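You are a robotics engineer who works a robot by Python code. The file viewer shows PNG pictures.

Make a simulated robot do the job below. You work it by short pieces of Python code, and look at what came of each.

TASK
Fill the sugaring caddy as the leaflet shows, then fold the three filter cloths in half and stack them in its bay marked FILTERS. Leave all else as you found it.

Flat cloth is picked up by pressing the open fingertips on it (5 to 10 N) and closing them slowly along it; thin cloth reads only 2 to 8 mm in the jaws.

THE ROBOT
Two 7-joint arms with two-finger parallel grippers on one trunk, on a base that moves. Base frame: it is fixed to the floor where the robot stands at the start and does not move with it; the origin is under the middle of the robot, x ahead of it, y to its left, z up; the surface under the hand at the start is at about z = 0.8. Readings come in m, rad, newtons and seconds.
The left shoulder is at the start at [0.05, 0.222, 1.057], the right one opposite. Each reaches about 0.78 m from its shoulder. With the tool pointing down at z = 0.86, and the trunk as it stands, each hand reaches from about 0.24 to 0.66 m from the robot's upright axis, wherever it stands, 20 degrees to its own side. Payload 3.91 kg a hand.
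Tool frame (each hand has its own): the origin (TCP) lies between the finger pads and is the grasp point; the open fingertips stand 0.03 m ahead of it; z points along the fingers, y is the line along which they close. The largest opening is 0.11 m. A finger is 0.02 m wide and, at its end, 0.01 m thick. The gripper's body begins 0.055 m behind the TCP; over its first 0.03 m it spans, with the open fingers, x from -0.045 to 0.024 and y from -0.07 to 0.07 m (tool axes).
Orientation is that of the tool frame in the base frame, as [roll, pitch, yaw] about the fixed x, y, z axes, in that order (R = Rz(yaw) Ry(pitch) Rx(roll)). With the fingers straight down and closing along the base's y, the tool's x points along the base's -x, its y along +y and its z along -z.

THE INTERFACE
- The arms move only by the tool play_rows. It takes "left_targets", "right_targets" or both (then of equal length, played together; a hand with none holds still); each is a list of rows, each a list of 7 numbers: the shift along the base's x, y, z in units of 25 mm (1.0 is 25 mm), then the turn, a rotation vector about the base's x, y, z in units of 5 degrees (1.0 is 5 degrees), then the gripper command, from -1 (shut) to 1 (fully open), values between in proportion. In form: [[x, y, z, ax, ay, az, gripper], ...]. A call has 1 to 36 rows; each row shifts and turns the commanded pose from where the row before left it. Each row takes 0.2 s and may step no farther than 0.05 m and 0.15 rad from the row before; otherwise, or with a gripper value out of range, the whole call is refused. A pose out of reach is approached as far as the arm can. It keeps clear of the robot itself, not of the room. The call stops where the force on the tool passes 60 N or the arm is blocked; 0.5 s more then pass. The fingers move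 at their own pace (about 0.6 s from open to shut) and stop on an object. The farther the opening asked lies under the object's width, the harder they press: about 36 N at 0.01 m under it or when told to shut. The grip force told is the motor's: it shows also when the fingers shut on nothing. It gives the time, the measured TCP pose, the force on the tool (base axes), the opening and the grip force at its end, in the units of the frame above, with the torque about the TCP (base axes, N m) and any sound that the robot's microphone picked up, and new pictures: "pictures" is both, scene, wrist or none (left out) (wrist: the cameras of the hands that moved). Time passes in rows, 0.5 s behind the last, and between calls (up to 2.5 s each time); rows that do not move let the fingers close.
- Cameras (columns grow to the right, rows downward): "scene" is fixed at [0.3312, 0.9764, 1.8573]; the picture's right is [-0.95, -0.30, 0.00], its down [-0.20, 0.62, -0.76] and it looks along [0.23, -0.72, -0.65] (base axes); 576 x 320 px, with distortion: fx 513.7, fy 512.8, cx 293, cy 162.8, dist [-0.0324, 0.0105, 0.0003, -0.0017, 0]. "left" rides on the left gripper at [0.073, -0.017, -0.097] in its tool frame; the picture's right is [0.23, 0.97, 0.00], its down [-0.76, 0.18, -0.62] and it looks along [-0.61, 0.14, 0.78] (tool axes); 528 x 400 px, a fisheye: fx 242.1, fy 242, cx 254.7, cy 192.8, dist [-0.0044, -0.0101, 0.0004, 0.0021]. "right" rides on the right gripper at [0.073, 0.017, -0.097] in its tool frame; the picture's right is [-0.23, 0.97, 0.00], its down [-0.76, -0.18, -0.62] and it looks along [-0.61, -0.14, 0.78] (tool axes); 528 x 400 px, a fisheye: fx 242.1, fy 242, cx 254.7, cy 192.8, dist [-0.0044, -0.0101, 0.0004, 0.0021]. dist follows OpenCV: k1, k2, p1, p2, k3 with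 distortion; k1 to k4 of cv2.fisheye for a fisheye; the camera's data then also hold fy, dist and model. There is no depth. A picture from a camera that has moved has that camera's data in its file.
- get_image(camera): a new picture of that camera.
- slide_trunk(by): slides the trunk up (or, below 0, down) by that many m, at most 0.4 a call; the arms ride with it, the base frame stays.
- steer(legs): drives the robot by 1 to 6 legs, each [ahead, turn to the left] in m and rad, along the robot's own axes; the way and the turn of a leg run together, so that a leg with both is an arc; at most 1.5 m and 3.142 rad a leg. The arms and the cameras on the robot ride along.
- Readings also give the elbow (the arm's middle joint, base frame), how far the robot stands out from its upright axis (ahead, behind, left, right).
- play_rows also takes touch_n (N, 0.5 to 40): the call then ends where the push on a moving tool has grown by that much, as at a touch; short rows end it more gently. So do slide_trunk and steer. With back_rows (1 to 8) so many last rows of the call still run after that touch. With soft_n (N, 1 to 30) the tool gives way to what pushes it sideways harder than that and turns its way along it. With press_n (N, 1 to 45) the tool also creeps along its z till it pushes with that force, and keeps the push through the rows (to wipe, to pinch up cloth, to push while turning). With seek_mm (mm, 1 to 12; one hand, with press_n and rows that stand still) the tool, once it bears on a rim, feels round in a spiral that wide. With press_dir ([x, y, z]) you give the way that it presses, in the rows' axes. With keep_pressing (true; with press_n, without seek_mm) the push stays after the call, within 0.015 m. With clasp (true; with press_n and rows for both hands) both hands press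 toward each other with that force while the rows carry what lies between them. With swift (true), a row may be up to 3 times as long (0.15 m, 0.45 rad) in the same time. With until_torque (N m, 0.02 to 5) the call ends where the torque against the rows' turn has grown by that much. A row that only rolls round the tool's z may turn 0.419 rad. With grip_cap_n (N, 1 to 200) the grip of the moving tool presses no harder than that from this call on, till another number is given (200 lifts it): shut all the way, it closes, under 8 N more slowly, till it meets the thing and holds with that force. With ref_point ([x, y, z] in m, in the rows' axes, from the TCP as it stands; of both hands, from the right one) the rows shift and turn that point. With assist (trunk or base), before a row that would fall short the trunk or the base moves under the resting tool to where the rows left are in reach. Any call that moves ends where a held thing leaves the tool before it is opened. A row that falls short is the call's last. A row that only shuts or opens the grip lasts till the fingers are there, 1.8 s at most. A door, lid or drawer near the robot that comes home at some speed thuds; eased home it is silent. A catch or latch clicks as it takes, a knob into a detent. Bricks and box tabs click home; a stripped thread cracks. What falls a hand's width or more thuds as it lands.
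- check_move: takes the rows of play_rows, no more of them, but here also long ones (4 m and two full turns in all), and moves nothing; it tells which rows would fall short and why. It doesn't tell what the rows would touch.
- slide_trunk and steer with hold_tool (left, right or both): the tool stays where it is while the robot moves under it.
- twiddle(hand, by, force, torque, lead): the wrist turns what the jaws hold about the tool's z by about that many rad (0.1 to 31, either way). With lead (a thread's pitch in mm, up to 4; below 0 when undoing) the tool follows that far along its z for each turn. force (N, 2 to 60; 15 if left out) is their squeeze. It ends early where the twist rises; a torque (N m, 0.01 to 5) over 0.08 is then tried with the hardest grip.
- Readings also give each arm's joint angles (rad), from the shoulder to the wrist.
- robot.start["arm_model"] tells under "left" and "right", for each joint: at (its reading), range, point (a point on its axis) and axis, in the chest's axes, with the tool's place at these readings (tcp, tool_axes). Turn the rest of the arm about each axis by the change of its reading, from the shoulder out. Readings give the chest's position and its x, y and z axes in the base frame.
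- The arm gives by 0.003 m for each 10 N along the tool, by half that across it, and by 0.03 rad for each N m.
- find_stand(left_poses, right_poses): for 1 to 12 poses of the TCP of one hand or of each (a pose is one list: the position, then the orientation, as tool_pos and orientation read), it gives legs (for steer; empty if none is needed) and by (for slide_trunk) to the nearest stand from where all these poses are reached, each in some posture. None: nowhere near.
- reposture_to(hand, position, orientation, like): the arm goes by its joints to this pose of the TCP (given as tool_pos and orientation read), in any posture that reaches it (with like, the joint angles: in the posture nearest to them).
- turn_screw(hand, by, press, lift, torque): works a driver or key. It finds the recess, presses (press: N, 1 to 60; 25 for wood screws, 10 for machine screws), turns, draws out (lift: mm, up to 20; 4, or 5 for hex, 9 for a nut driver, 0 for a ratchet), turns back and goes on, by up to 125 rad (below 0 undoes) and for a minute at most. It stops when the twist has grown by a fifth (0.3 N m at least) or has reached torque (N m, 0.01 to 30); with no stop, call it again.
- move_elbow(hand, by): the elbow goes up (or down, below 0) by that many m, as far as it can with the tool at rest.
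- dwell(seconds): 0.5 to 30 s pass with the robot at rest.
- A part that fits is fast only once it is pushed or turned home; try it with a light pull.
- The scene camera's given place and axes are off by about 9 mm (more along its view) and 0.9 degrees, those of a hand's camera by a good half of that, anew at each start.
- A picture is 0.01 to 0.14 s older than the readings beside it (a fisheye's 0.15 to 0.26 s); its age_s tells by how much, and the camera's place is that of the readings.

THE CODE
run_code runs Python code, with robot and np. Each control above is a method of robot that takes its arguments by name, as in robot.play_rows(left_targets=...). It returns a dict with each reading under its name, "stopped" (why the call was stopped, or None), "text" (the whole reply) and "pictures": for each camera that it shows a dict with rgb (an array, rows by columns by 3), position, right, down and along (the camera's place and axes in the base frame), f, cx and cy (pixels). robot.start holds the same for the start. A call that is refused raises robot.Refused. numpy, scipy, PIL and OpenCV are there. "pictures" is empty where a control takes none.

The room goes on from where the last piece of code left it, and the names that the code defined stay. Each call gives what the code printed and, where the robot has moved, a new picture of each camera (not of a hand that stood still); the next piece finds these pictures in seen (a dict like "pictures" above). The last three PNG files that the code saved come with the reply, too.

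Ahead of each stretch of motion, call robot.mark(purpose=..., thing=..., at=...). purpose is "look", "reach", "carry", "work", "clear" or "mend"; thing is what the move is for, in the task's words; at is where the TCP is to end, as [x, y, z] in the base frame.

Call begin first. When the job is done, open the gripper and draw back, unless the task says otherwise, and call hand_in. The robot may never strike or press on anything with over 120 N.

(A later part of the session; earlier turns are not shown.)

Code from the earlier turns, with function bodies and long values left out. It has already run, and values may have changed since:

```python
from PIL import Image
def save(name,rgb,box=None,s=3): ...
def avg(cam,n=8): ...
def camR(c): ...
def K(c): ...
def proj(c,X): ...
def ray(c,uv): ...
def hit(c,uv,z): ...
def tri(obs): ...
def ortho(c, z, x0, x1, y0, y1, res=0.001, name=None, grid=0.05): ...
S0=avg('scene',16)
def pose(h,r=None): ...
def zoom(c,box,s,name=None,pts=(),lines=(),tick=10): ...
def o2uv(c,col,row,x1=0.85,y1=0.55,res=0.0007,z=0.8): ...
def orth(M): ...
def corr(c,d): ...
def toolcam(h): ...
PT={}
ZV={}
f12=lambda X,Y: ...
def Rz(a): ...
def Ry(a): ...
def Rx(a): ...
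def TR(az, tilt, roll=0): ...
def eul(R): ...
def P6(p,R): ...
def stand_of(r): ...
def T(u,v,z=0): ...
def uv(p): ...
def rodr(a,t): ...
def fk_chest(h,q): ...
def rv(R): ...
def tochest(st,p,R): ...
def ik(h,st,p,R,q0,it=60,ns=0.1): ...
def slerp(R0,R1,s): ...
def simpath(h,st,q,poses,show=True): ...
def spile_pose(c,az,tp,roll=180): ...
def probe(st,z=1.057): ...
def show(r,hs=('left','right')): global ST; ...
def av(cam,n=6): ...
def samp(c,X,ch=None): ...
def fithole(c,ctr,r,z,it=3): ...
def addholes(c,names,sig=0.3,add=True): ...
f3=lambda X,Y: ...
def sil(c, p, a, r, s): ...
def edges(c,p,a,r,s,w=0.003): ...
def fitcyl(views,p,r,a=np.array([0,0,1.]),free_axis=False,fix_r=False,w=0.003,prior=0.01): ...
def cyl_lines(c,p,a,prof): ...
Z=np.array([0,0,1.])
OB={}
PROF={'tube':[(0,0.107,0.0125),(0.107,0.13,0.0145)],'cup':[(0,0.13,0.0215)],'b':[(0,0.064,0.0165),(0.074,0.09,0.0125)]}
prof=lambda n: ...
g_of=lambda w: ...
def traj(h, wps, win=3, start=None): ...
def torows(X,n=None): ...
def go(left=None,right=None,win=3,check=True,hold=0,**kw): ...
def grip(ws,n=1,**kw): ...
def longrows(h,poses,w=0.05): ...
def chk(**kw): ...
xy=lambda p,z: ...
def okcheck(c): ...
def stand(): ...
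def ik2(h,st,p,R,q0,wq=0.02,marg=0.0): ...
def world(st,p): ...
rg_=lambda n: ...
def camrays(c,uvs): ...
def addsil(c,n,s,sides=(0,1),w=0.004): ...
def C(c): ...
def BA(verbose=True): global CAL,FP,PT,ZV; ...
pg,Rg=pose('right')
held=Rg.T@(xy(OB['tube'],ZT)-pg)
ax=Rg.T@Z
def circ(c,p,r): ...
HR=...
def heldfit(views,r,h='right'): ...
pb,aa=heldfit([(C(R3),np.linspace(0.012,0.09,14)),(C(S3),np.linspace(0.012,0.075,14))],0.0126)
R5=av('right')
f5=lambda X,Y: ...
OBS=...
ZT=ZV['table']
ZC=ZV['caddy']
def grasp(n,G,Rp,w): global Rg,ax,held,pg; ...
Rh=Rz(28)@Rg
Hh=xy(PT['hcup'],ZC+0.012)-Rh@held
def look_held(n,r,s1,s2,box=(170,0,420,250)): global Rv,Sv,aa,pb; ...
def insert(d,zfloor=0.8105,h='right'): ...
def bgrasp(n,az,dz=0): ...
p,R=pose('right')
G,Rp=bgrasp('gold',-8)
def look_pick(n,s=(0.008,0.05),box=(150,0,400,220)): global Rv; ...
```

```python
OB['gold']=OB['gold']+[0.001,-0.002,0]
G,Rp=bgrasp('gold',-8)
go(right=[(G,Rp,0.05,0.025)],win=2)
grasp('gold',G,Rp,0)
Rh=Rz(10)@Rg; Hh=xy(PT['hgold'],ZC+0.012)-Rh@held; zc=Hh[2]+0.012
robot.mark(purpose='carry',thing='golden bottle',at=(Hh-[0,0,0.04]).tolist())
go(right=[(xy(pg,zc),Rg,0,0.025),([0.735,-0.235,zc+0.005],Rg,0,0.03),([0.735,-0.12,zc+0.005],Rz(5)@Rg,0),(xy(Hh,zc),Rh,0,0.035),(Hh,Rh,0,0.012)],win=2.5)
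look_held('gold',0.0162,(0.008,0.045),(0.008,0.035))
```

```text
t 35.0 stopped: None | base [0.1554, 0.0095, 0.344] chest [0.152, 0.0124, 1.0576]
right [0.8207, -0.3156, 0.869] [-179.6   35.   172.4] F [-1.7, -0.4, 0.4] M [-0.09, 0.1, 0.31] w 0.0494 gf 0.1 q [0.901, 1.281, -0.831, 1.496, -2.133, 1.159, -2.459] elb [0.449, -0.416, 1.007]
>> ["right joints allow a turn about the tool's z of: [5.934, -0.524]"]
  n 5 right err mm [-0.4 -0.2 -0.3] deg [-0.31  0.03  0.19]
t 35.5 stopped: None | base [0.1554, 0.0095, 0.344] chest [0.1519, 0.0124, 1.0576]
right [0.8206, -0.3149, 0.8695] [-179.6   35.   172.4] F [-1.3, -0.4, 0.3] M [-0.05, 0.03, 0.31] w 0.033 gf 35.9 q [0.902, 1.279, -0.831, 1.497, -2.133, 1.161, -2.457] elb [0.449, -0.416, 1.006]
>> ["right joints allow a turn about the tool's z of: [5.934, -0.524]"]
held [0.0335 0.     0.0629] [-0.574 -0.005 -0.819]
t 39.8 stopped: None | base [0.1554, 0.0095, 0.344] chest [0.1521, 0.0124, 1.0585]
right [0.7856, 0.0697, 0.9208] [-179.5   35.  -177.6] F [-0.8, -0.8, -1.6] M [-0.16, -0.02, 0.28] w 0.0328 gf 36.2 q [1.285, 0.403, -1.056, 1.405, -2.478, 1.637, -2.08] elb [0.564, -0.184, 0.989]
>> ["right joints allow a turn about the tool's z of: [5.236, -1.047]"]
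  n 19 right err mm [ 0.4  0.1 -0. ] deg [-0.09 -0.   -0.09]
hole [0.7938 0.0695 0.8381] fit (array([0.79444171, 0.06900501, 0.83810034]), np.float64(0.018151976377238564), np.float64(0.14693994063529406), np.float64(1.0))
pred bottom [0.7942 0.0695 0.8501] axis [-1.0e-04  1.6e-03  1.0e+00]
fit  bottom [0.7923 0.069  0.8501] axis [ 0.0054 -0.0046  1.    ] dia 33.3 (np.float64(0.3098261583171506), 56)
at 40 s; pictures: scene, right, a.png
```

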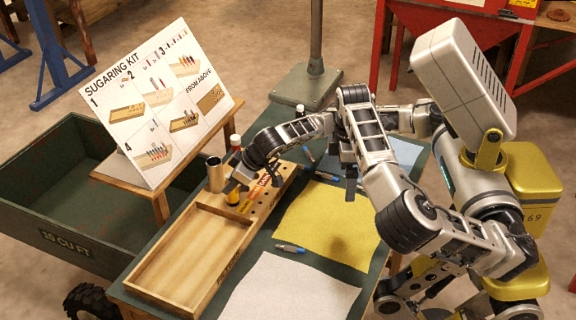

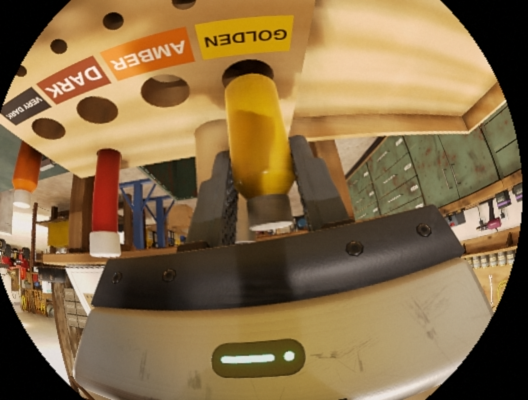

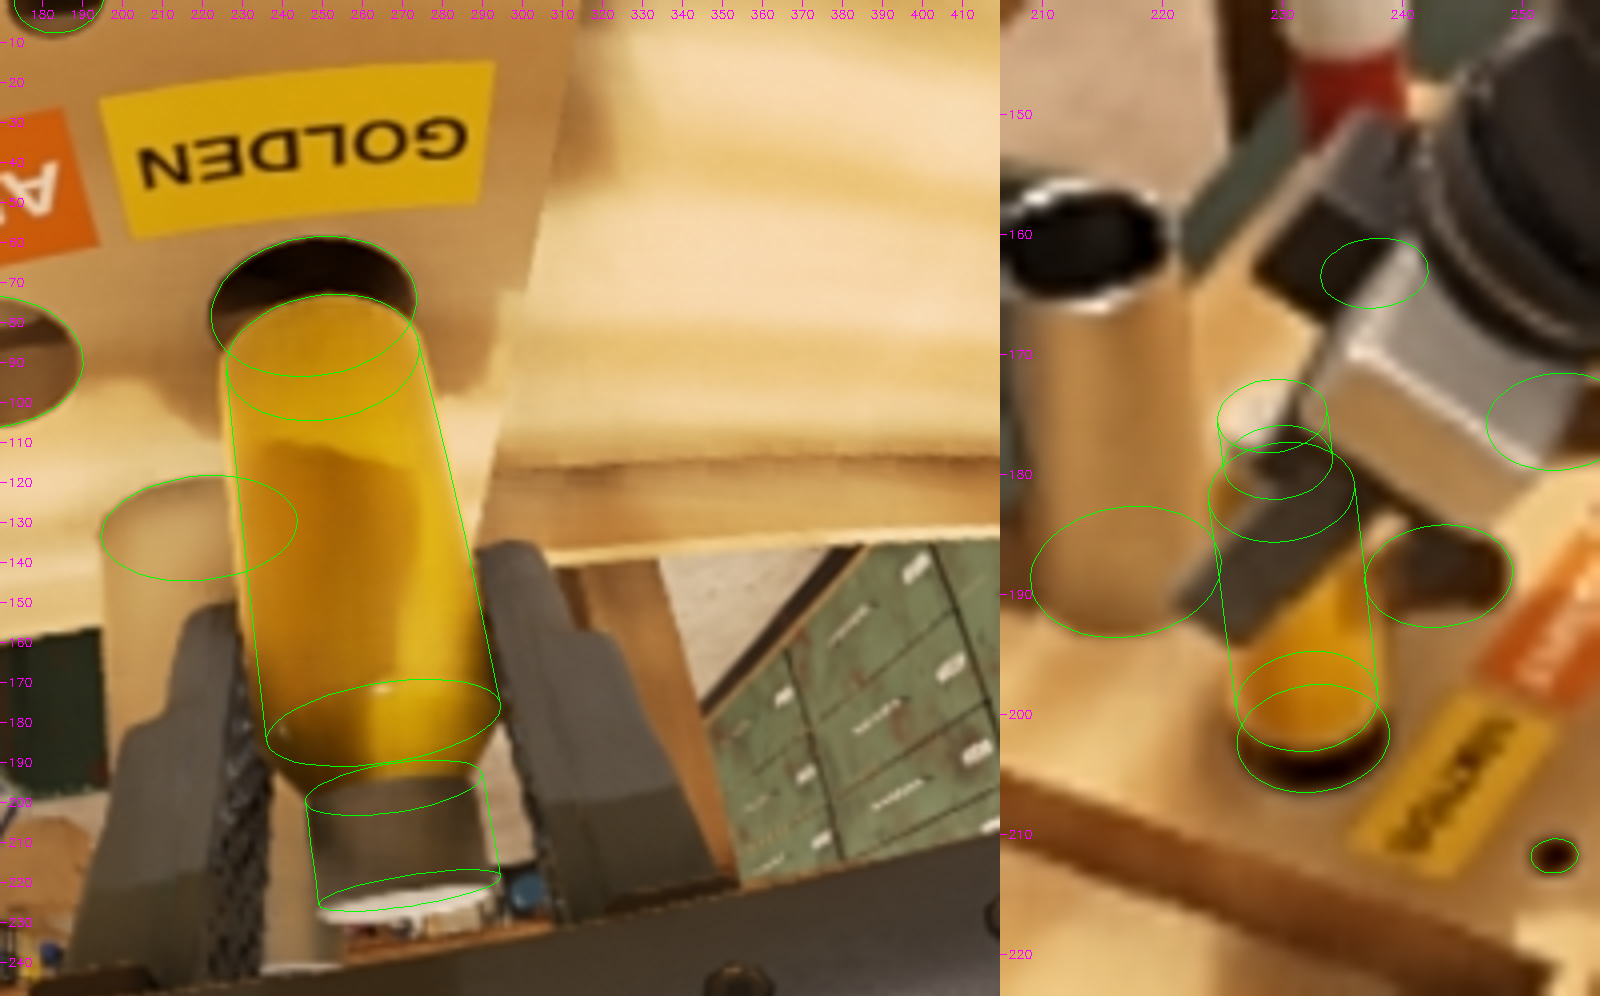

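```python
addholes(Rv,['hgold','hamber','hdark','hvdark','s3','s4','s5'])
zb=insert([0.0005,0.0])
assert zb<0.814
def clear_and_next(n,nxt,az,dz=0,via=(),w=0.05):
    global G,Rp
    p,R=pose('right')
    robot.mark(purpose='clear',thing=n+' bottle',at=(p-0.05*R[:,2]).tolist())
    grip({'right':0.046})
    G,Rp=bgrasp(nxt,az,dz)
    robot.mark(purpose='reach',thing=nxt+' bottle',at=G.tolist())
    go(right=[(p-0.06*R[:,2],R,0.046,0.022)]+list(via)+[(G-0.07*Rp[:,2],Rp,w)],win=2.5)
clear_and_next('golden','amber',-7,0.002,via=[([0.745,-0.06,0.945],None,0.046)],w=0.046)
o=look_pick('amber')
```

```text
right hgold d [ 0.5 -0.5] r 18.1 res 0.16 ok 1.00
right hamber d [ 0.4 -0.9] r 18.0 res 0.07 ok 1.00
right hdark d [ 0.5 -1.2] r 17.9 res 0.14 ok 1.00
right hvdark d [ 0.4 -1.7] r 17.9 res 0.15 ok 1.00
right s3 d [ 0.1 -0.8] r 6.1 res 0.01 ok 1.00
right s4 d [ 0.3 -1.1] r 6.0 res 0.01 ok 1.00
right s5 d [ 0.1 -1.7] r 6.0 res 0.15 ok 0.96
t 42.5 stopped: stopped in row 10 (right hand): the force on the tool changed by as much as was asked; the commanded pose now lies on the row's line, as far along as the tool got | base [0.1554, 0.0095, 0.344] chest [0.152, 0.0124, 1.0584]
right [0.7857, 0.0699, 0.8814] [-179.6   35.4 -177.7] F [-1.7, -0.8, 1.2] M [0.03, -0.06, 0.41] w 0.0328 gf 36.1 q [1.222, 0.415, -1.096, 1.407, -2.517, 1.562, -2.044] elb [0.559, -0.189, 0.971]
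>> ["right joints allow a turn about the tool's z of: [5.236, -1.047]", "stopped in row 10 (right hand): the force on the tool changed by as much as was asked; the commanded pose now lies on the row's line, as far along as the tool got"]
  n 10 right err mm [-0.4  0.2  3.2] deg [ 0.11 -0.4   0.01]
bottom [0.7948 0.0699 0.8107]
t 43.1 stopped: None | base [0.1554, 0.0095, 0.344] chest [0.152, 0.0124, 1.0585]
right [0.7859, 0.0698, 0.8813] [-179.4   34.9 -177.6] F [-1.7, -0.9, 0.6] M [-0.01, -0.08, 0.28] w 0.0458 gf 0.1 q [1.223, 0.414, -1.096, 1.4, -2.508, 1.566, -2.049] elb [0.559, -0.188, 0.972]
>> ["right joints allow a turn about the tool's z of: [5.236, -1.047]"]
t 46.0 stopped: None | base [0.1554, 0.0095, 0.344] chest [0.152, 0.0125, 1.0585]
right [0.7493, -0.1834, 0.9288] [179.7  34.9 172.7] F [-0.3, -0.5, -0.6] M [-0.14, 0.23, 0.11] w 0.0458 gf 0.1 q [1.127, 1.197, -0.948, 1.92, -2.194, 1.531, -2.068] elb [0.475, -0.396, 1.016]
>> ["right joints allow a turn about the tool's z of: [5.585, -0.873]"]
  n 12 right err mm [ 0.1 -0.3  0.2] deg [ 0.27  0.07 -0.13]
amber moved by [ 0.7 -0.2  0. ] dia 34.9 (np.float64(0.13569877014241646), 48)
at 46 s; pictures: scene, right, a.png
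```

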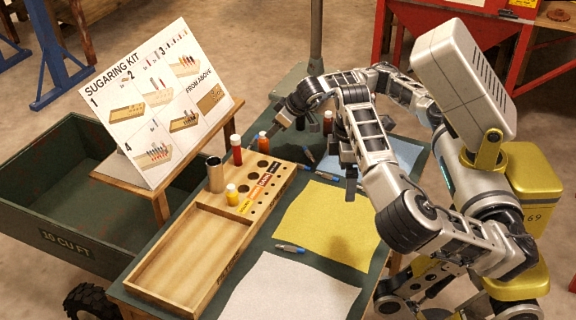

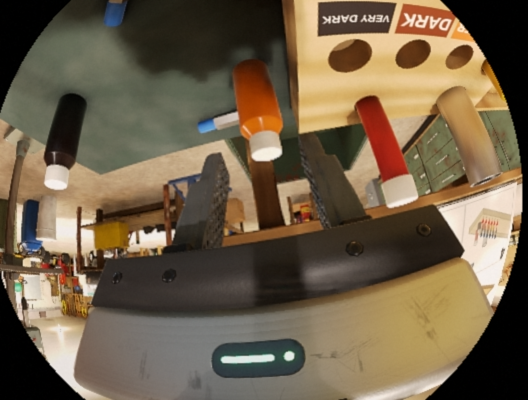

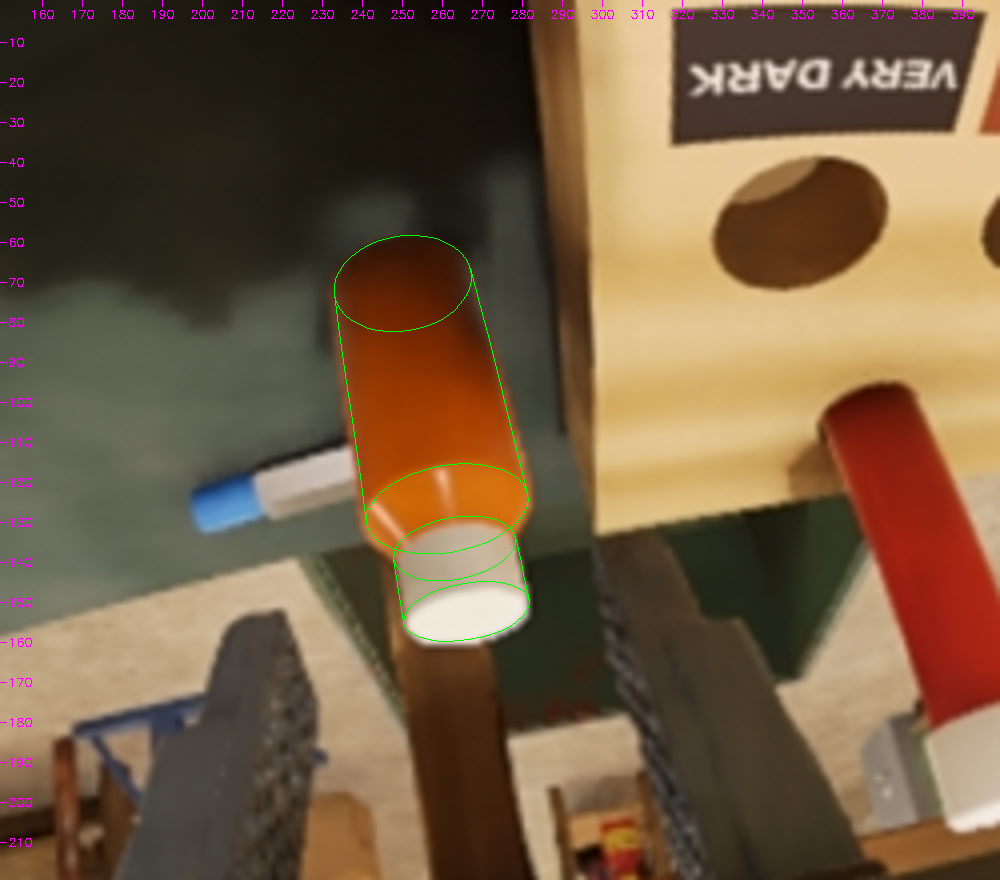

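```python
addholes(Rv,['hvdark','hdark','hamber']); BA(False); ZT=ZV['table']; ZC=ZV['caddy']; print(ZT,ZC)
OB['amber']=OB['amber']+[0.0005,-0.0002,0]
G,Rp=bgrasp('amber',-7,0.002)
go(right=[(G,Rp,0.045,0.025)],win=2)
grasp('amber',G,Rp,0)
Rh=Rz(4)@Rg; Hh=xy(PT['hamber'],ZC+0.012)-Rh@held; zc=Hh[2]+0.012
robot.mark(purpose='carry',thing='amber bottle',at=(Hh-[0,0,0.04]).tolist())
go(right=[(xy(pg,zc+0.004),Rg,0,0.02),([0.757,-0.10,zc+0.004],Rz(2)@Rg,0,0.03),(xy(Hh,zc),Rh,0,0.03),(Hh,Rh,0,0.012)],win=2)
PROF['b']=[(0,0.066,0.0167),(0.075,0.09,0.012)]
look_held('amber',0.0167,(0.008,0.045),(0.008,0.03))
```

```text
right hvdark d [0.9 0.5] r 17.9 res 0.15 ok 1.00
right hdark d [1.3 0.6] r 17.8 res 0.15 ok 1.00
right hamber d [1.4 0.3] r 17.7 res 0.16 ok 1.00
0.7994793323455656 0.8388169687299135
t 47.3 stopped: None | base [0.1554, 0.0095, 0.344] chest [0.152, 0.0124, 1.0585]
right [0.789, -0.1882, 0.8714] [-179.8   35.4  173. ] F [-1.6, -1.4, 0.5] M [0.04, 0.07, 0.36] w 0.0458 gf 0.1 q [1.047, 1.127, -1.005, 1.744, -2.297, 1.36, -2.108] elb [0.483, -0.383, 0.996]
>> ["right joints allow a turn about the tool's z of: [5.585, -0.873]"]
  n 5 right err mm [-0.5 -0.  -0.5] deg [-0.22 -0.39 -0.14]
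t 48.2 stopped: None | base [0.1554, 0.0095, 0.344] chest [0.152, 0.0124, 1.0585]
right [0.789, -0.1882, 0.8716] [-179.9   35.5  173. ] F [-1.7, -1.5, 0.1] M [-0.01, 0.02, 0.39] w 0.033 gf 36.0 q [1.047, 1.129, -1.005, 1.745, -2.297, 1.358, -2.108] elb [0.483, -0.384, 0.996]
>> ["right joints allow a turn about the tool's z of: [5.585, -0.873]"]
held [0.0349 0.     0.0637] [-0.581 -0.001 -0.814]
t 51.3 stopped: None | base [0.1554, 0.0095, 0.344] chest [0.1521, 0.0124, 1.0581]
right [0.7777, 0.0109, 0.9227] [179.9  35.  177.2] F [-2.0, -1.1, -0.4] M [0.0, -0.05, 0.38] w 0.033 gf 35.6 q [1.286, 0.586, -1.091, 1.576, -2.402, 1.665, -1.981] elb [0.559, -0.238, 0.995]
>> ["right joints allow a turn about the tool's z of: [5.236, -1.222]"]
  n 14 right err mm [ 0.5  0.  -0.2] deg [0.17 0.51 0.35]
hole [0.7858 0.0103 0.8386] fit (array([0.78452824, 0.0109465 , 0.83881697]), np.float64(0.017789161639170933), np.float64(0.1500346222622316), np.float64(1.0))
pred bottom [0.7856 0.0106 0.8505] axis [ 0.0089 -0.003   1.    ]
fit  bottom [0.7841 0.0105 0.8505] axis [ 0.0206 -0.0082  0.9998] dia 32.8 (np.float64(0.22695478827288523), 56)
at 51 s; pictures: scene, right, a.png
```

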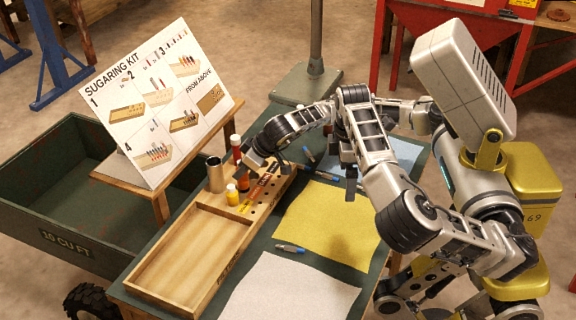

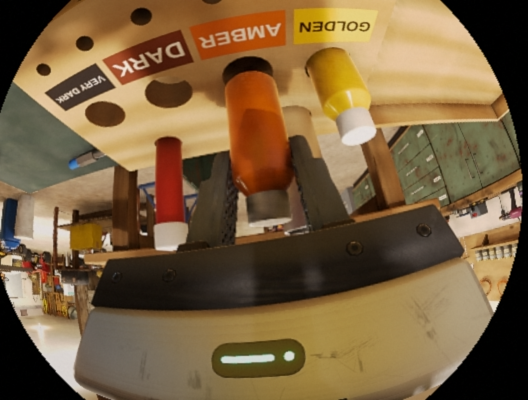

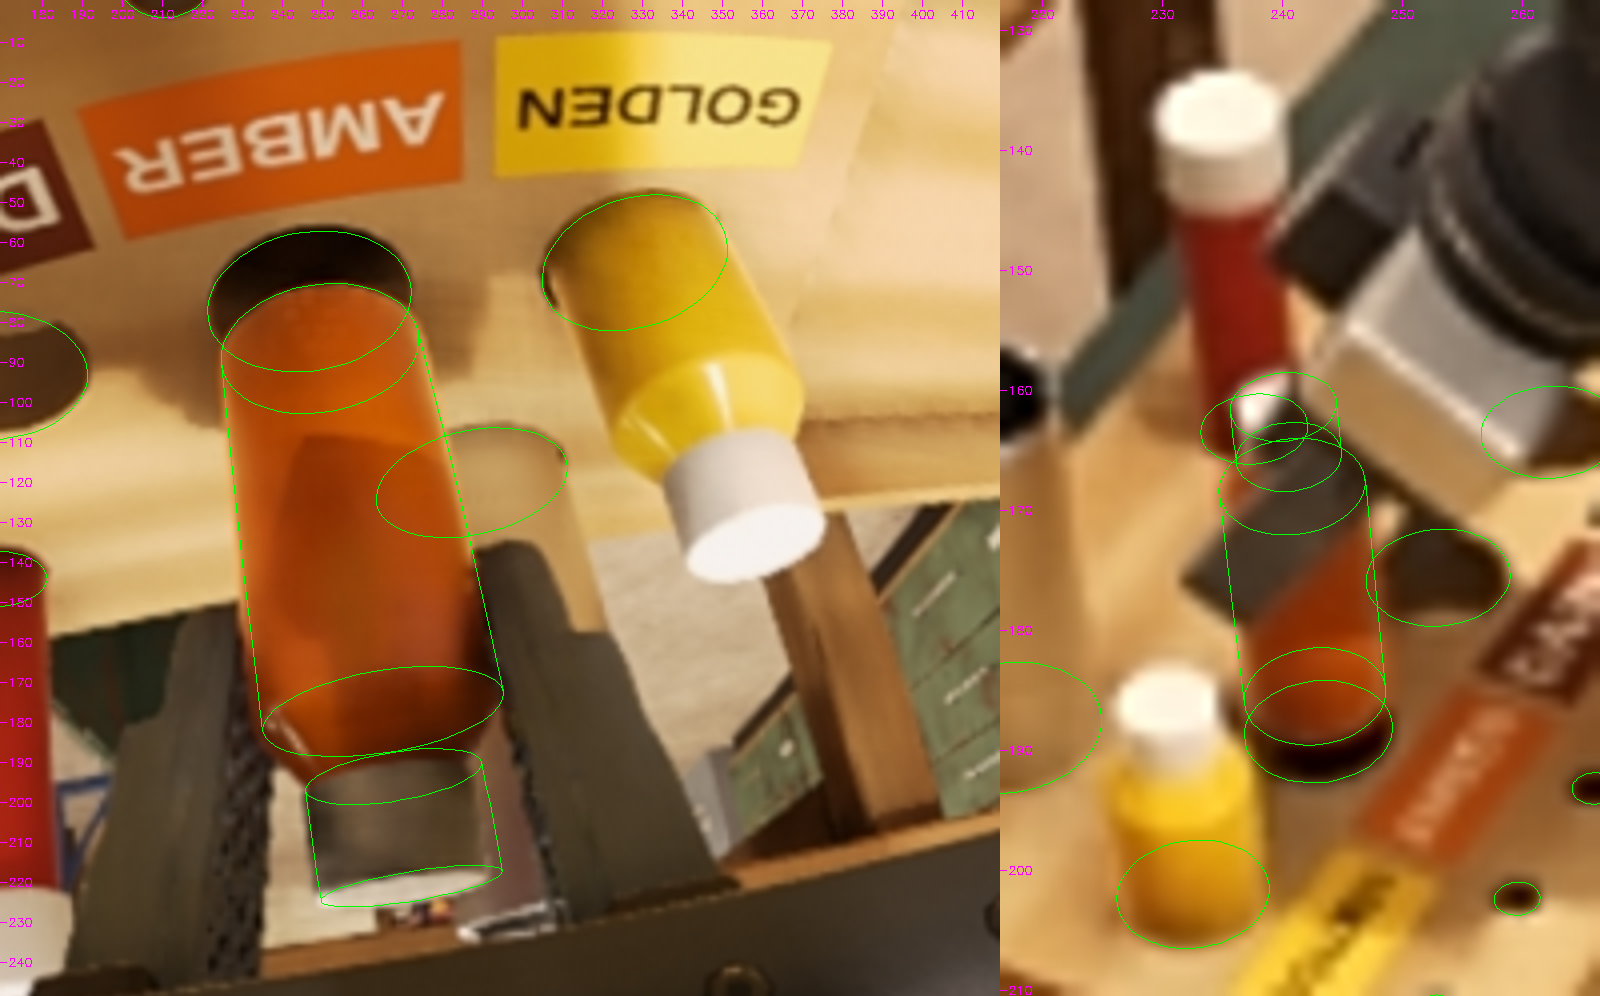

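```python
addholes(Rv,['hdark','hvdark','s3','s4','s5','s6'])
zb=insert([-0.0009,0.0003])
assert zb<0.814
OB['dark']=xy(PT['darkT'],ZT); OB['vdark']=xy(PT['vdarkT'],ZT)
clear_and_next('amber','dark',-18,0.0,via=[([0.70,-0.08,0.95],None,0.048)],w=0.052)
o=look_pick('dark')
```

```text
right hdark d [-1.2  1.5] r 17.6 res 0.13 ok 1.00
right hvdark d [-0.9  2.2] r 17.5 res 0.15 ok 1.00
right s3 d [ 0.6 -0. ] r 5.1 res 0.26 ok 0.94
right s4 d [0.  1.1] r 5.9 res 0.01 ok 1.00
right s5 d [0.1 1.7] r 5.9 res 0.01 ok 1.00
right s6 d [0.3 2.2] r 5.8 res 0.01 ok 1.00
t 54.2 stopped: stopped in row 10 (right hand): the force on the tool changed by as much as was asked; the commanded pose now lies on the row's line, as far along as the tool got | base [0.1554, 0.0095, 0.344] chest [0.152, 0.0124, 1.058]
right [0.7768, 0.0111, 0.8833] [180.   35.4 177.2] F [-0.7, -1.4, 1.1] M [0.0, 0.07, 0.4] w 0.0326 gf 35.8 q [1.222, 0.599, -1.131, 1.583, -2.45, 1.593, -1.941] elb [0.554, -0.242, 0.978]
>> ["right joints allow a turn about the tool's z of: [5.236, -1.222]", "stopped in row 10 (right hand): the force on the tool changed by as much as was asked; the commanded pose now lies on the row's line, as far along as the tool got"]
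  n 10 right err mm [-0.  -0.1  3.6] deg [-0.11 -0.4  -0.07]
bottom [0.7852 0.0107 0.8112]
t 54.7 stopped: None | base [0.1554, 0.0095, 0.344] chest [0.152, 0.0124, 1.0581]
right [0.7768, 0.011, 0.8832] [180.   35.4 177.2] F [-0.8, -1.5, 0.8] M [0.03, 0.08, 0.4] w 0.0458 gf 0.0 q [1.22, 0.599, -1.131, 1.583, -2.45, 1.593, -1.941] elb [0.554, -0.242, 0.978]
>> ["right joints allow a turn about the tool's z of: [5.236, -1.222]"]
t 58.3 stopped: None | base [0.1554, 0.0095, 0.344] chest [0.152, 0.0124, 1.0581]
right [0.5854, -0.338, 0.9271] [-180.    35.   161.8] F [-0.8, 0.3, -0.1] M [-0.03, 0.25, 0.12] w 0.0517 gf 0.0 q [1.033, 2.131, -1.108, 2.423, -1.969, 1.077, -1.937] elb [0.25, -0.466, 1.139]
>> ["right joints allow a turn about the tool's z of: [5.061, -1.396]"]
  n 15 right err mm [-0.2  0.3 -0.2] deg [ 0.02 -0.01 -0.18]
dark moved by [-0.7  1.6  0. ] dia 32.8 (np.float64(0.26319374634953907), 48)
at 58 s; pictures: scene, right, a.png
```

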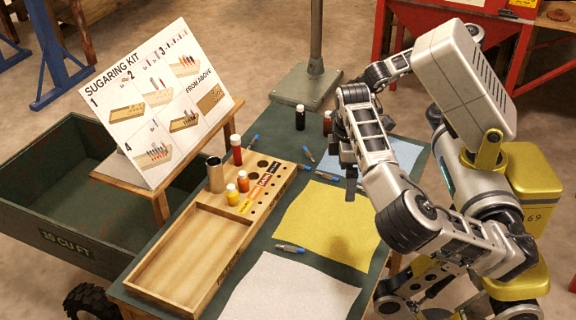

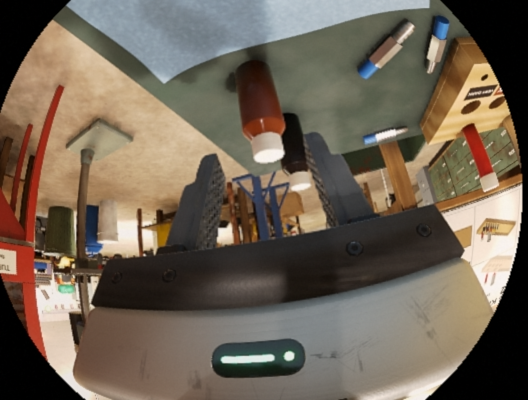

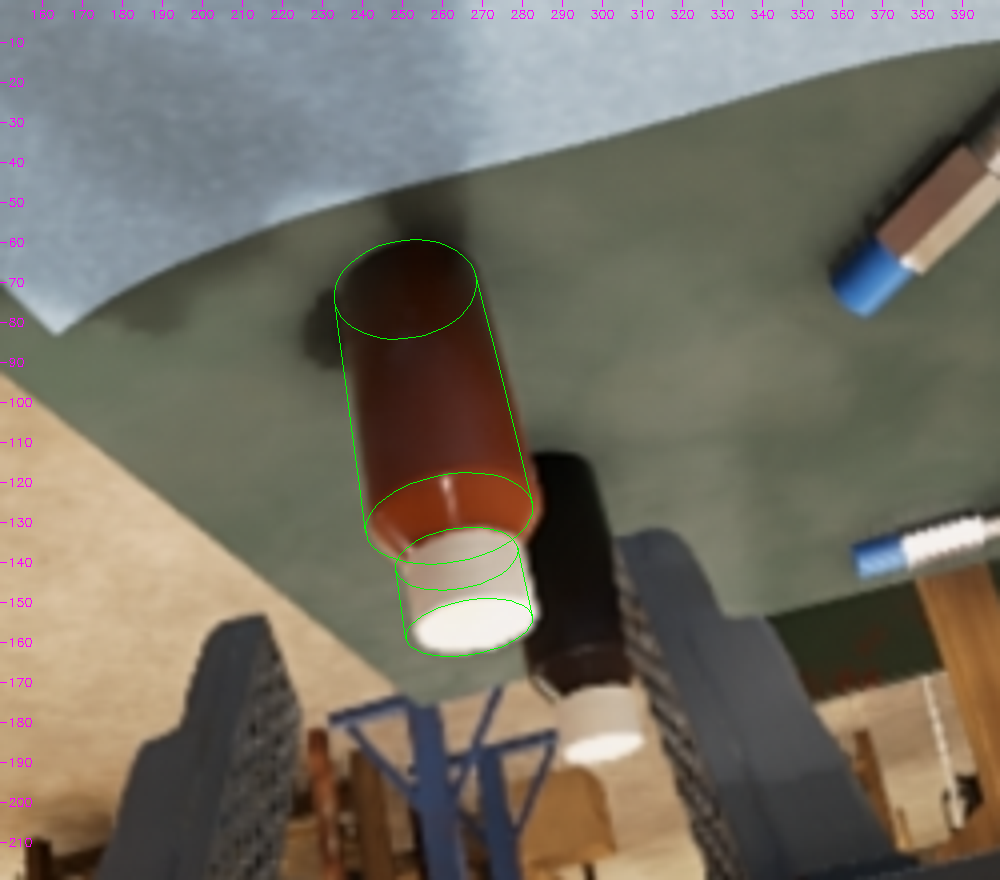

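```python
R_dark=Rv
OB['dark']=OB['dark']+[0.0,0.0014,0]
G,Rp=bgrasp('dark',-18,0.001)
go(right=[(G,Rp,0.05,0.025)],win=2)
grasp('dark',G,Rp,0)
Rh=Rz(13)@Rg; Hh=xy(PT['hdark'],ZC+0.012)-Rh@held; zc=Hh[2]+0.012
robot.mark(purpose='carry',thing='dark bottle',at=(Hh-[0,0,0.04]).tolist())
go(right=[(xy(pg,zc-0.01)+[0,0.01,0],Rg,0,0.025),([0.70,-0.16,zc+0.004],Rz(8)@Rg,0,0.04),(xy(Hh,zc),Rh,0,0.03),(Hh,Rh,0,0.012)],win=2.5)
look_held('dark',0.0167,(0.008,0.045),(0.008,0.03))
```

```text
t 59.7 stopped: None | base [0.1554, 0.0095, 0.344] chest [0.152, 0.0124, 1.0581]
right [0.6246, -0.3493, 0.8704] [-179.9   35.   161.8] F [-3.0, -1.7, 1.0] M [0.08, -0.12, 0.48] w 0.0517 gf 0.0 q [0.951, 1.967, -1.237, 2.269, -2.175, 0.976, -1.855] elb [0.297, -0.471, 1.12]
>> ["right joints allow a turn about the tool's z of: [5.061, -1.222]"]
  n 5 right err mm [ 0.8  0.  -0.5] deg [-0.07  0.02 -0.25]
t 60.7 stopped: None | base [0.1554, 0.0095, 0.344] chest [0.152, 0.0124, 1.0581]
right [0.6239, -0.3494, 0.8707] [180.   35.1 162. ] F [-2.3, -2.0, 0.6] M [0.12, -0.06, 0.41] w 0.0326 gf 36.5 q [0.951, 1.972, -1.239, 2.272, -2.175, 0.97, -1.855] elb [0.296, -0.471, 1.121]
>> ["right joints allow a turn about the tool's z of: [5.061, -1.222]"]
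held [0.0345 0.     0.0628] [-0.575 -0.    -0.818]
t 64.3 stopped: None | base [0.1554, 0.0095, 0.344] chest [0.1521, 0.0124, 1.0586]
right [0.7702, -0.0472, 0.9221] [-179.9   34.7  175. ] F [-1.2, -1.2, -0.3] M [0.0, 0.0, 0.33] w 0.0326 gf 35.5 q [1.23, 0.75, -1.035, 1.709, -2.368, 1.681, -1.984] elb [0.544, -0.286, 0.992]
>> ["right joints allow a turn about the tool's z of: [5.411, -1.222]"]
  n 16 right err mm [0.5 0.4 0.1] deg [-0.02  0.4  -0.03]
hole [ 0.7776 -0.0483  0.8388] fit (array([ 0.77716118, -0.04814078,  0.83881697]), np.float64(0.01793122521892077), np.float64(0.18163708239677007), np.float64(1.0))
pred bottom [ 0.7776 -0.048   0.8508] axis [7.1e-03 4.0e-04 1.0e+00]
fit  bottom [ 0.7768 -0.0488  0.8508] axis [0.0589 0.0093 0.9982] dia 33.0 (np.float64(0.43818905850684053), 56)
at 64 s; pictures: scene, right, a.png
```

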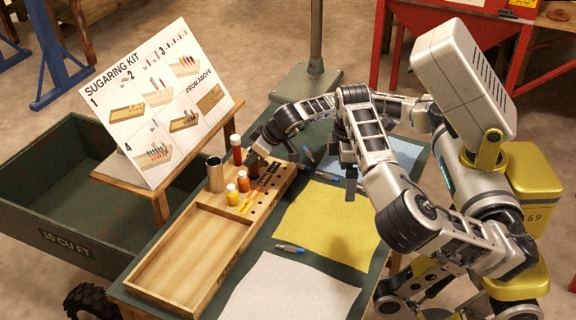

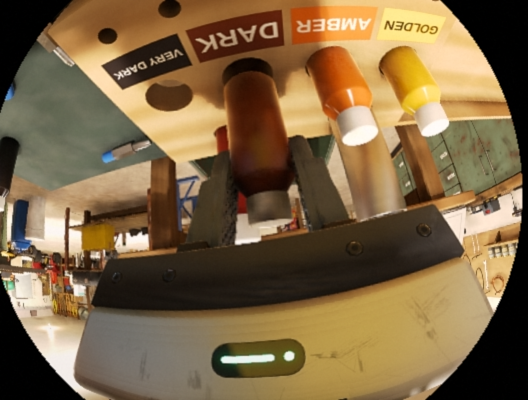

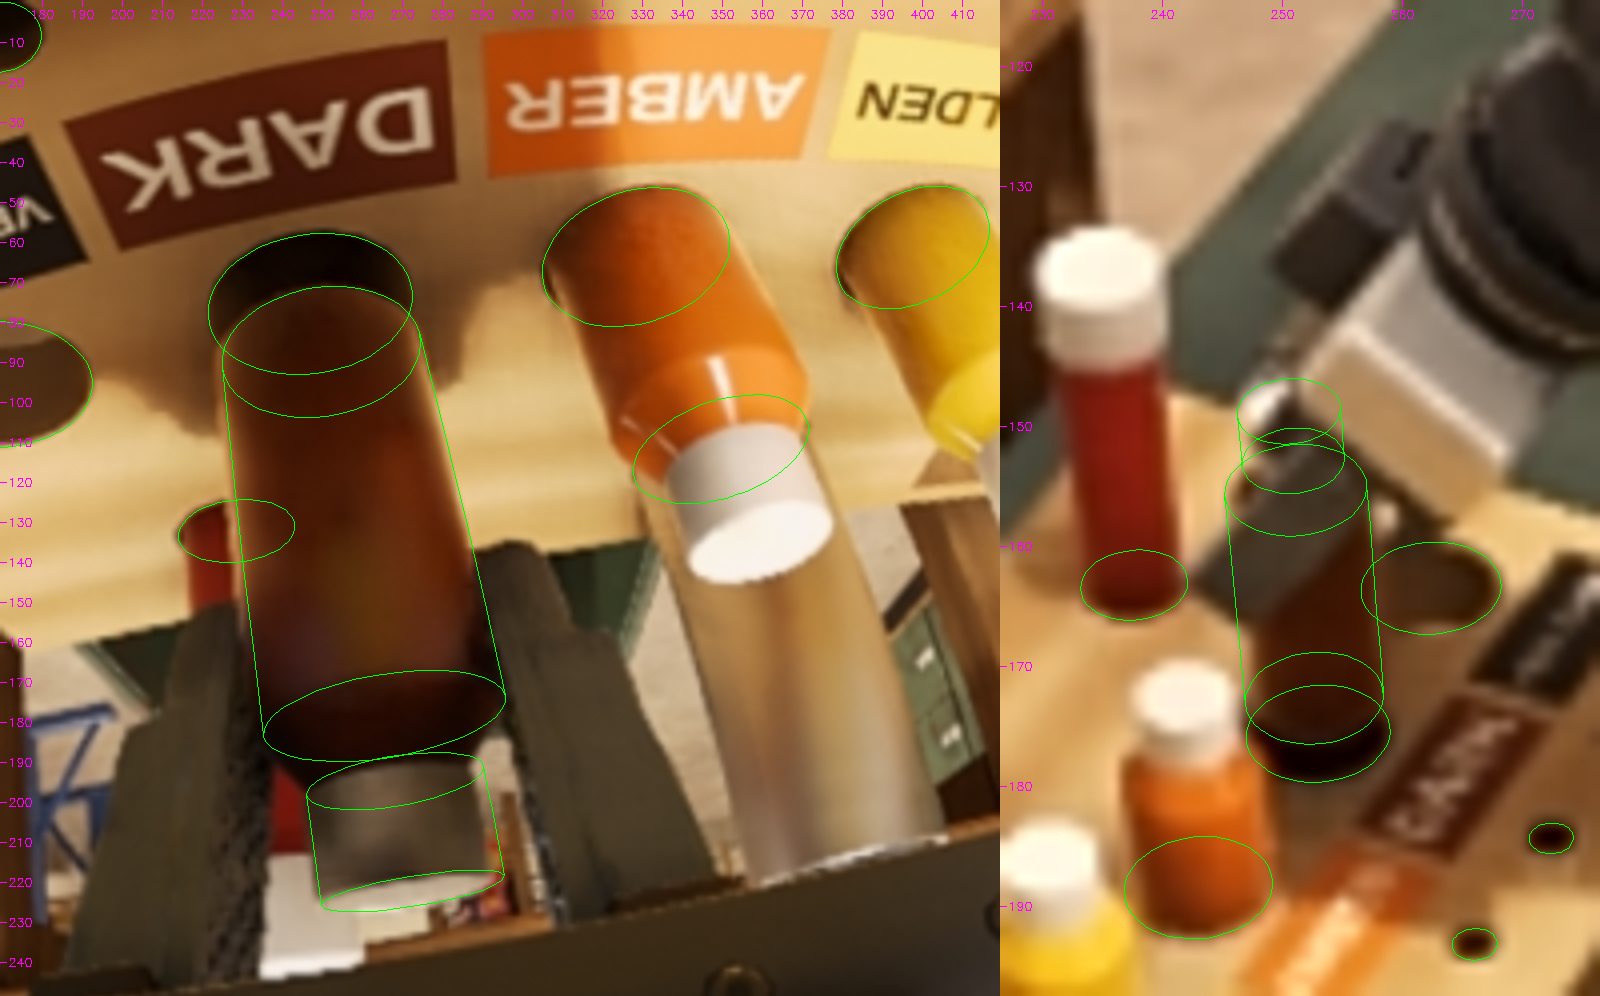

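```python
R_dh=Rv; addholes(Rv,['hvdark','s5','s6'])
zb=insert([-0.0003,0.0001])
assert zb<0.814
clear_and_next('dark','vdark',-18,0.001,via=[([0.71,-0.12,0.94],None,0.048)],w=0.052)
o=look_pick('vdark')
```

```text
right hvdark d [-0.4  0.2] r 17.9 res 0.14 ok 1.00
right s5 d [-0.2  0.2] r 6.0 res 0.01 ok 0.98
right s6 d [-0.1  0.1] r 6.0 res 0.01 ok 1.00
t 67.1 stopped: stopped in row 10 (right hand): the force on the tool changed by as much as was asked; the commanded pose now lies on the row's line, as far along as the tool got | base [0.1554, 0.0095, 0.344] chest [0.152, 0.0124, 1.0586]
right [0.7697, -0.0471, 0.8825] [-179.9   35.1  174.9] F [0.2, -0.5, 1.1] M [-0.17, 0.23, 0.27] w 0.0326 gf 35.9 q [1.159, 0.764, -1.075, 1.716, -2.424, 1.6, -1.944] elb [0.538, -0.291, 0.976]
>> ["right joints allow a turn about the tool's z of: [5.236, -1.222]", "stopped in row 10 (right hand): the force on the tool changed by as much as was asked; the commanded pose now lies on the row's line, as far along as the tool got"]
  n 10 right err mm [-0.2  0.   3.7] deg [-0.04 -0.4  -0.06]
bottom [ 0.7776 -0.0479  0.8113]
t 67.6 stopped: None | base [0.1554, 0.0095, 0.344] chest [0.152, 0.0124, 1.0586]
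right [0.7697, -0.0471, 0.8824] [-179.9   35.1  174.9] F [0.0, -0.4, 0.9] M [-0.13, 0.23, 0.27] w 0.0458 gf 0.1 q [1.157, 0.764, -1.075, 1.716, -2.424, 1.6, -1.944] elb [0.538, -0.291, 0.976]
>> ["right joints allow a turn about the tool's z of: [5.236, -1.222]"]
t 70.7 stopped: None | base [0.1554, 0.0095, 0.344] chest [0.1521, 0.0124, 1.0586]
right [0.6812, -0.3447, 0.9284] [179.8  34.5 162.1] F [-0.5, -0.4, 0.4] M [0.04, 0.34, 0.08] w 0.0517 gf 0.0 q [0.958, 1.808, -0.962, 2.07, -1.967, 1.185, -2.07] elb [0.336, -0.469, 1.099]
>> ["right joints allow a turn about the tool's z of: [5.061, -0.873]"]
  n 13 right err mm [-0.7 -0.2  0.1] deg [0.32 0.43 0.21]
vdark moved by [-0.8  1.1  0. ] dia 31.0 (np.float64(0.09757400373512867), 48)
at 71 s; pictures: scene, right, a.png
```

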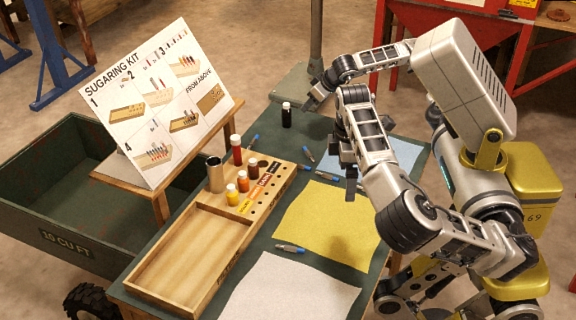

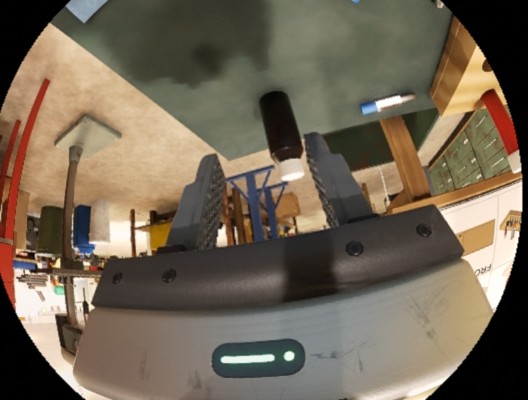

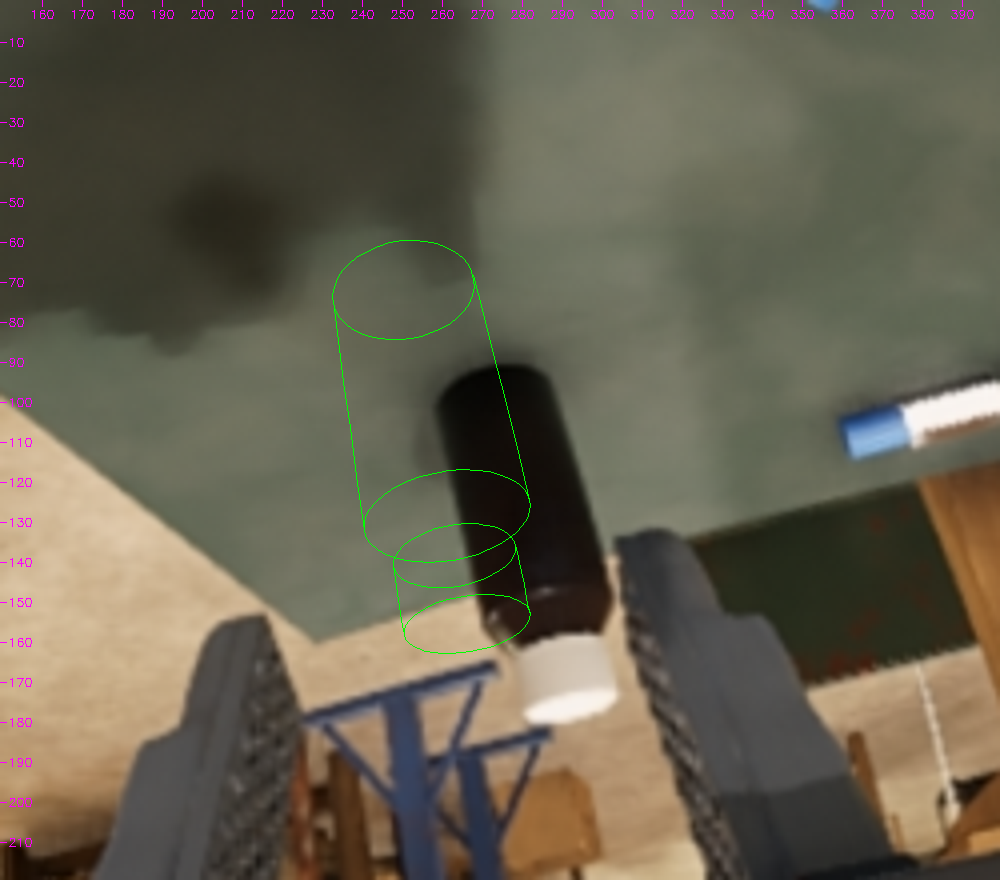

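```python
S7=av('scene'); cR=C(Rv); cs=C(S7)
old=OB['vdark'].copy()
top=tri([(cs,(286.3,104.5)),(cR,(150+570/4-.5,705/4-.5))]); print(top)
res=fitcyl([(cR,np.linspace(0.008,0.055,12)),(cs,np.linspace(0.01,0.055,12))],xy(top[0],ZT),0.0162,w=0.004); new=res[0]; print(res,new-old)
ims=[]
for c in (R_dark,R_dh):
    cc=C(c); u=proj(cc,old+[0,0,0.04]); u=np.clip(u.astype(int),[60,70],[460,330])
    ims.append(zoom(cc,(u[0]-60,u[1]-70,u[0]+60,u[1]+70),6,lines=cyl_lines(cc,old,Z,prof('b'))+cyl_lines(cc,new,Z,prof('b'))))
Image.fromarray(np.hstack(ims)).save('a.png')
a=zoom(cs,(220,80,350,200),6,lines=cyl_lines(cs,old,Z,prof('b'))+cyl_lines(cs,new,Z,prof('b'))); b=zoom(C(Sv),(220,80,350,200),6,lines=cyl_lines(cs,old,Z,prof('b'))+cyl_lines(cs,new,Z,prof('b')))
Image.fromarray(np.hstack([b,a])).save('b.png')
```

```text
(array([ 0.77260788, -0.35447539,  0.89162073]), [array([ 0. , -0.8]), array([ 0.9, -2.9])])
(array([ 0.77531386, -0.35766886,  0.79947933]), np.float64(0.016152183593031905), array([0., 0., 1.]), np.float64(0.16100350660232085), 48) [0.04758714 0.00168565 0.        ]
at 71 s; pictures: a.png, b.png
```

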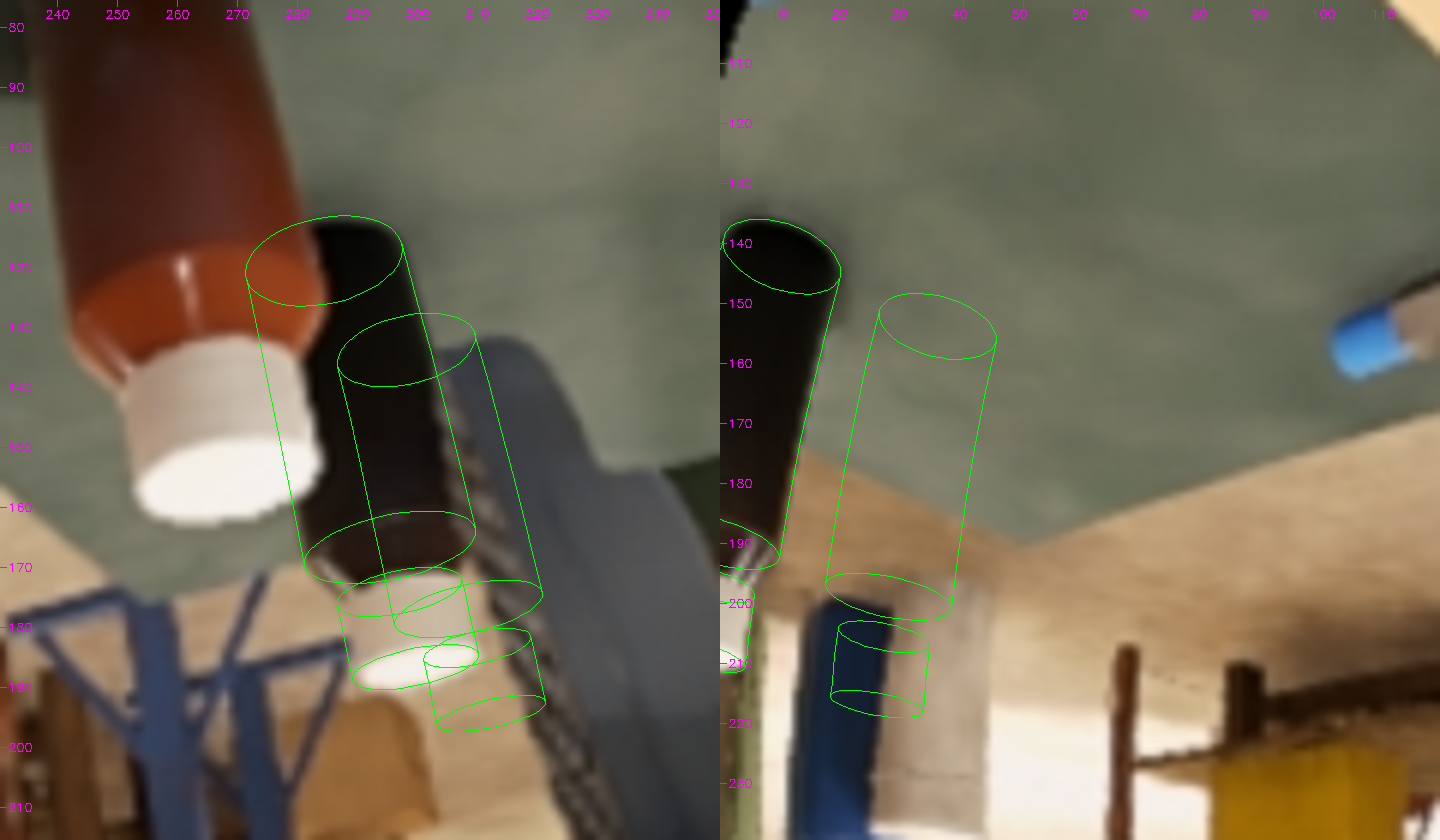

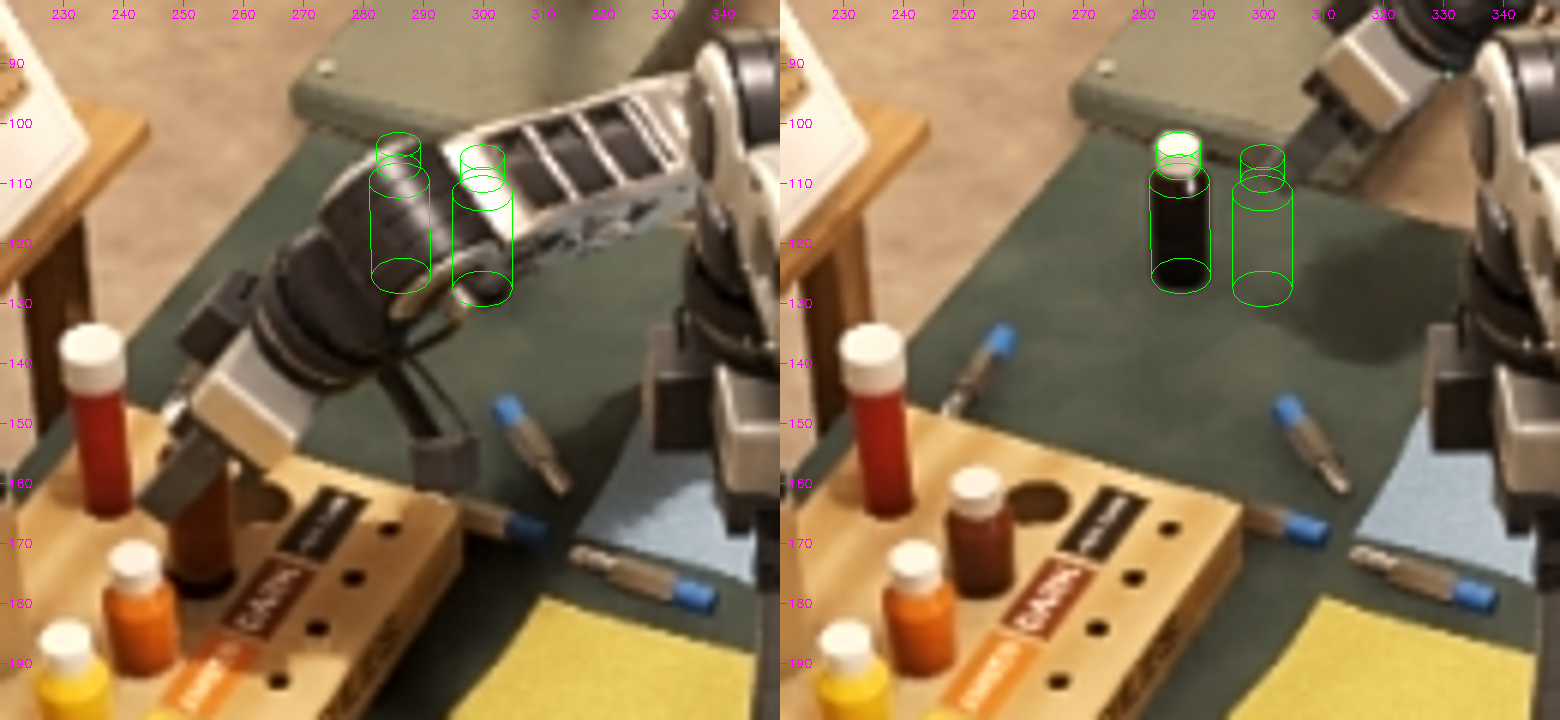

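```python
R_vd=Rv
for k in ('s1','s3','s6','hvdark'): print(k,((fithole(cs,PT[k],HR[k],ZC)[0]-PT[k])*1000).round(1))
OB['vdark']=new-[0.001,0,0]
G,Rp=bgrasp('vdark',-14,0.001)
robot.mark(purpose='reach',thing='very dark bottle',at=G.tolist())
go(right=[(G-0.05*Rp[:,2],Rp,0.054,0.03),(G,Rp,0.052,0.022)],win=2)
Rv=av('right',3); cR=C(Rv); print(fitcyl([(cR,np.linspace(0.008,0.045,12)),(cs,np.linspace(0.01,0.055,12))],OB['vdark'],0.0162,w=0.004))
zoom(cR,(150,0,400,250),4,'a.png',lines=cyl_lines(cR,OB['vdark'],Z,prof('b')))
```

```text
s1 [0.1 0.4 0.1]
s3 [0.1 0.  0. ]
s6 [0.  0.4 0.1]
hvdark [ 0.2 -0.1 -0. ]
t 72.6 stopped: None | base [0.1554, 0.0095, 0.344] chest [0.152, 0.0124, 1.0586]
right [0.7676, -0.3555, 0.8704] [-179.9   35.   165.9] F [-2.7, -0.9, -0.2] M [-0.08, -0.08, 0.29] w 0.0517 gf 0.0 q [0.885, 1.529, -0.967, 1.698, -2.072, 1.07, -2.253] elb [0.401, -0.45, 1.049]
>> ["right joints allow a turn about the tool's z of: [5.236, -0.698]"]
  n 7 right err mm [ 1.1  0.2 -0.5] deg [-0.07  0.01 -0.12]
(array([ 0.775084  , -0.35784286,  0.79947933]), np.float64(0.016594629287443704), array([0., 0., 1.]), np.float64(0.19252498682766572), 48)
at 73 s; pictures: scene, right, a.png
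```

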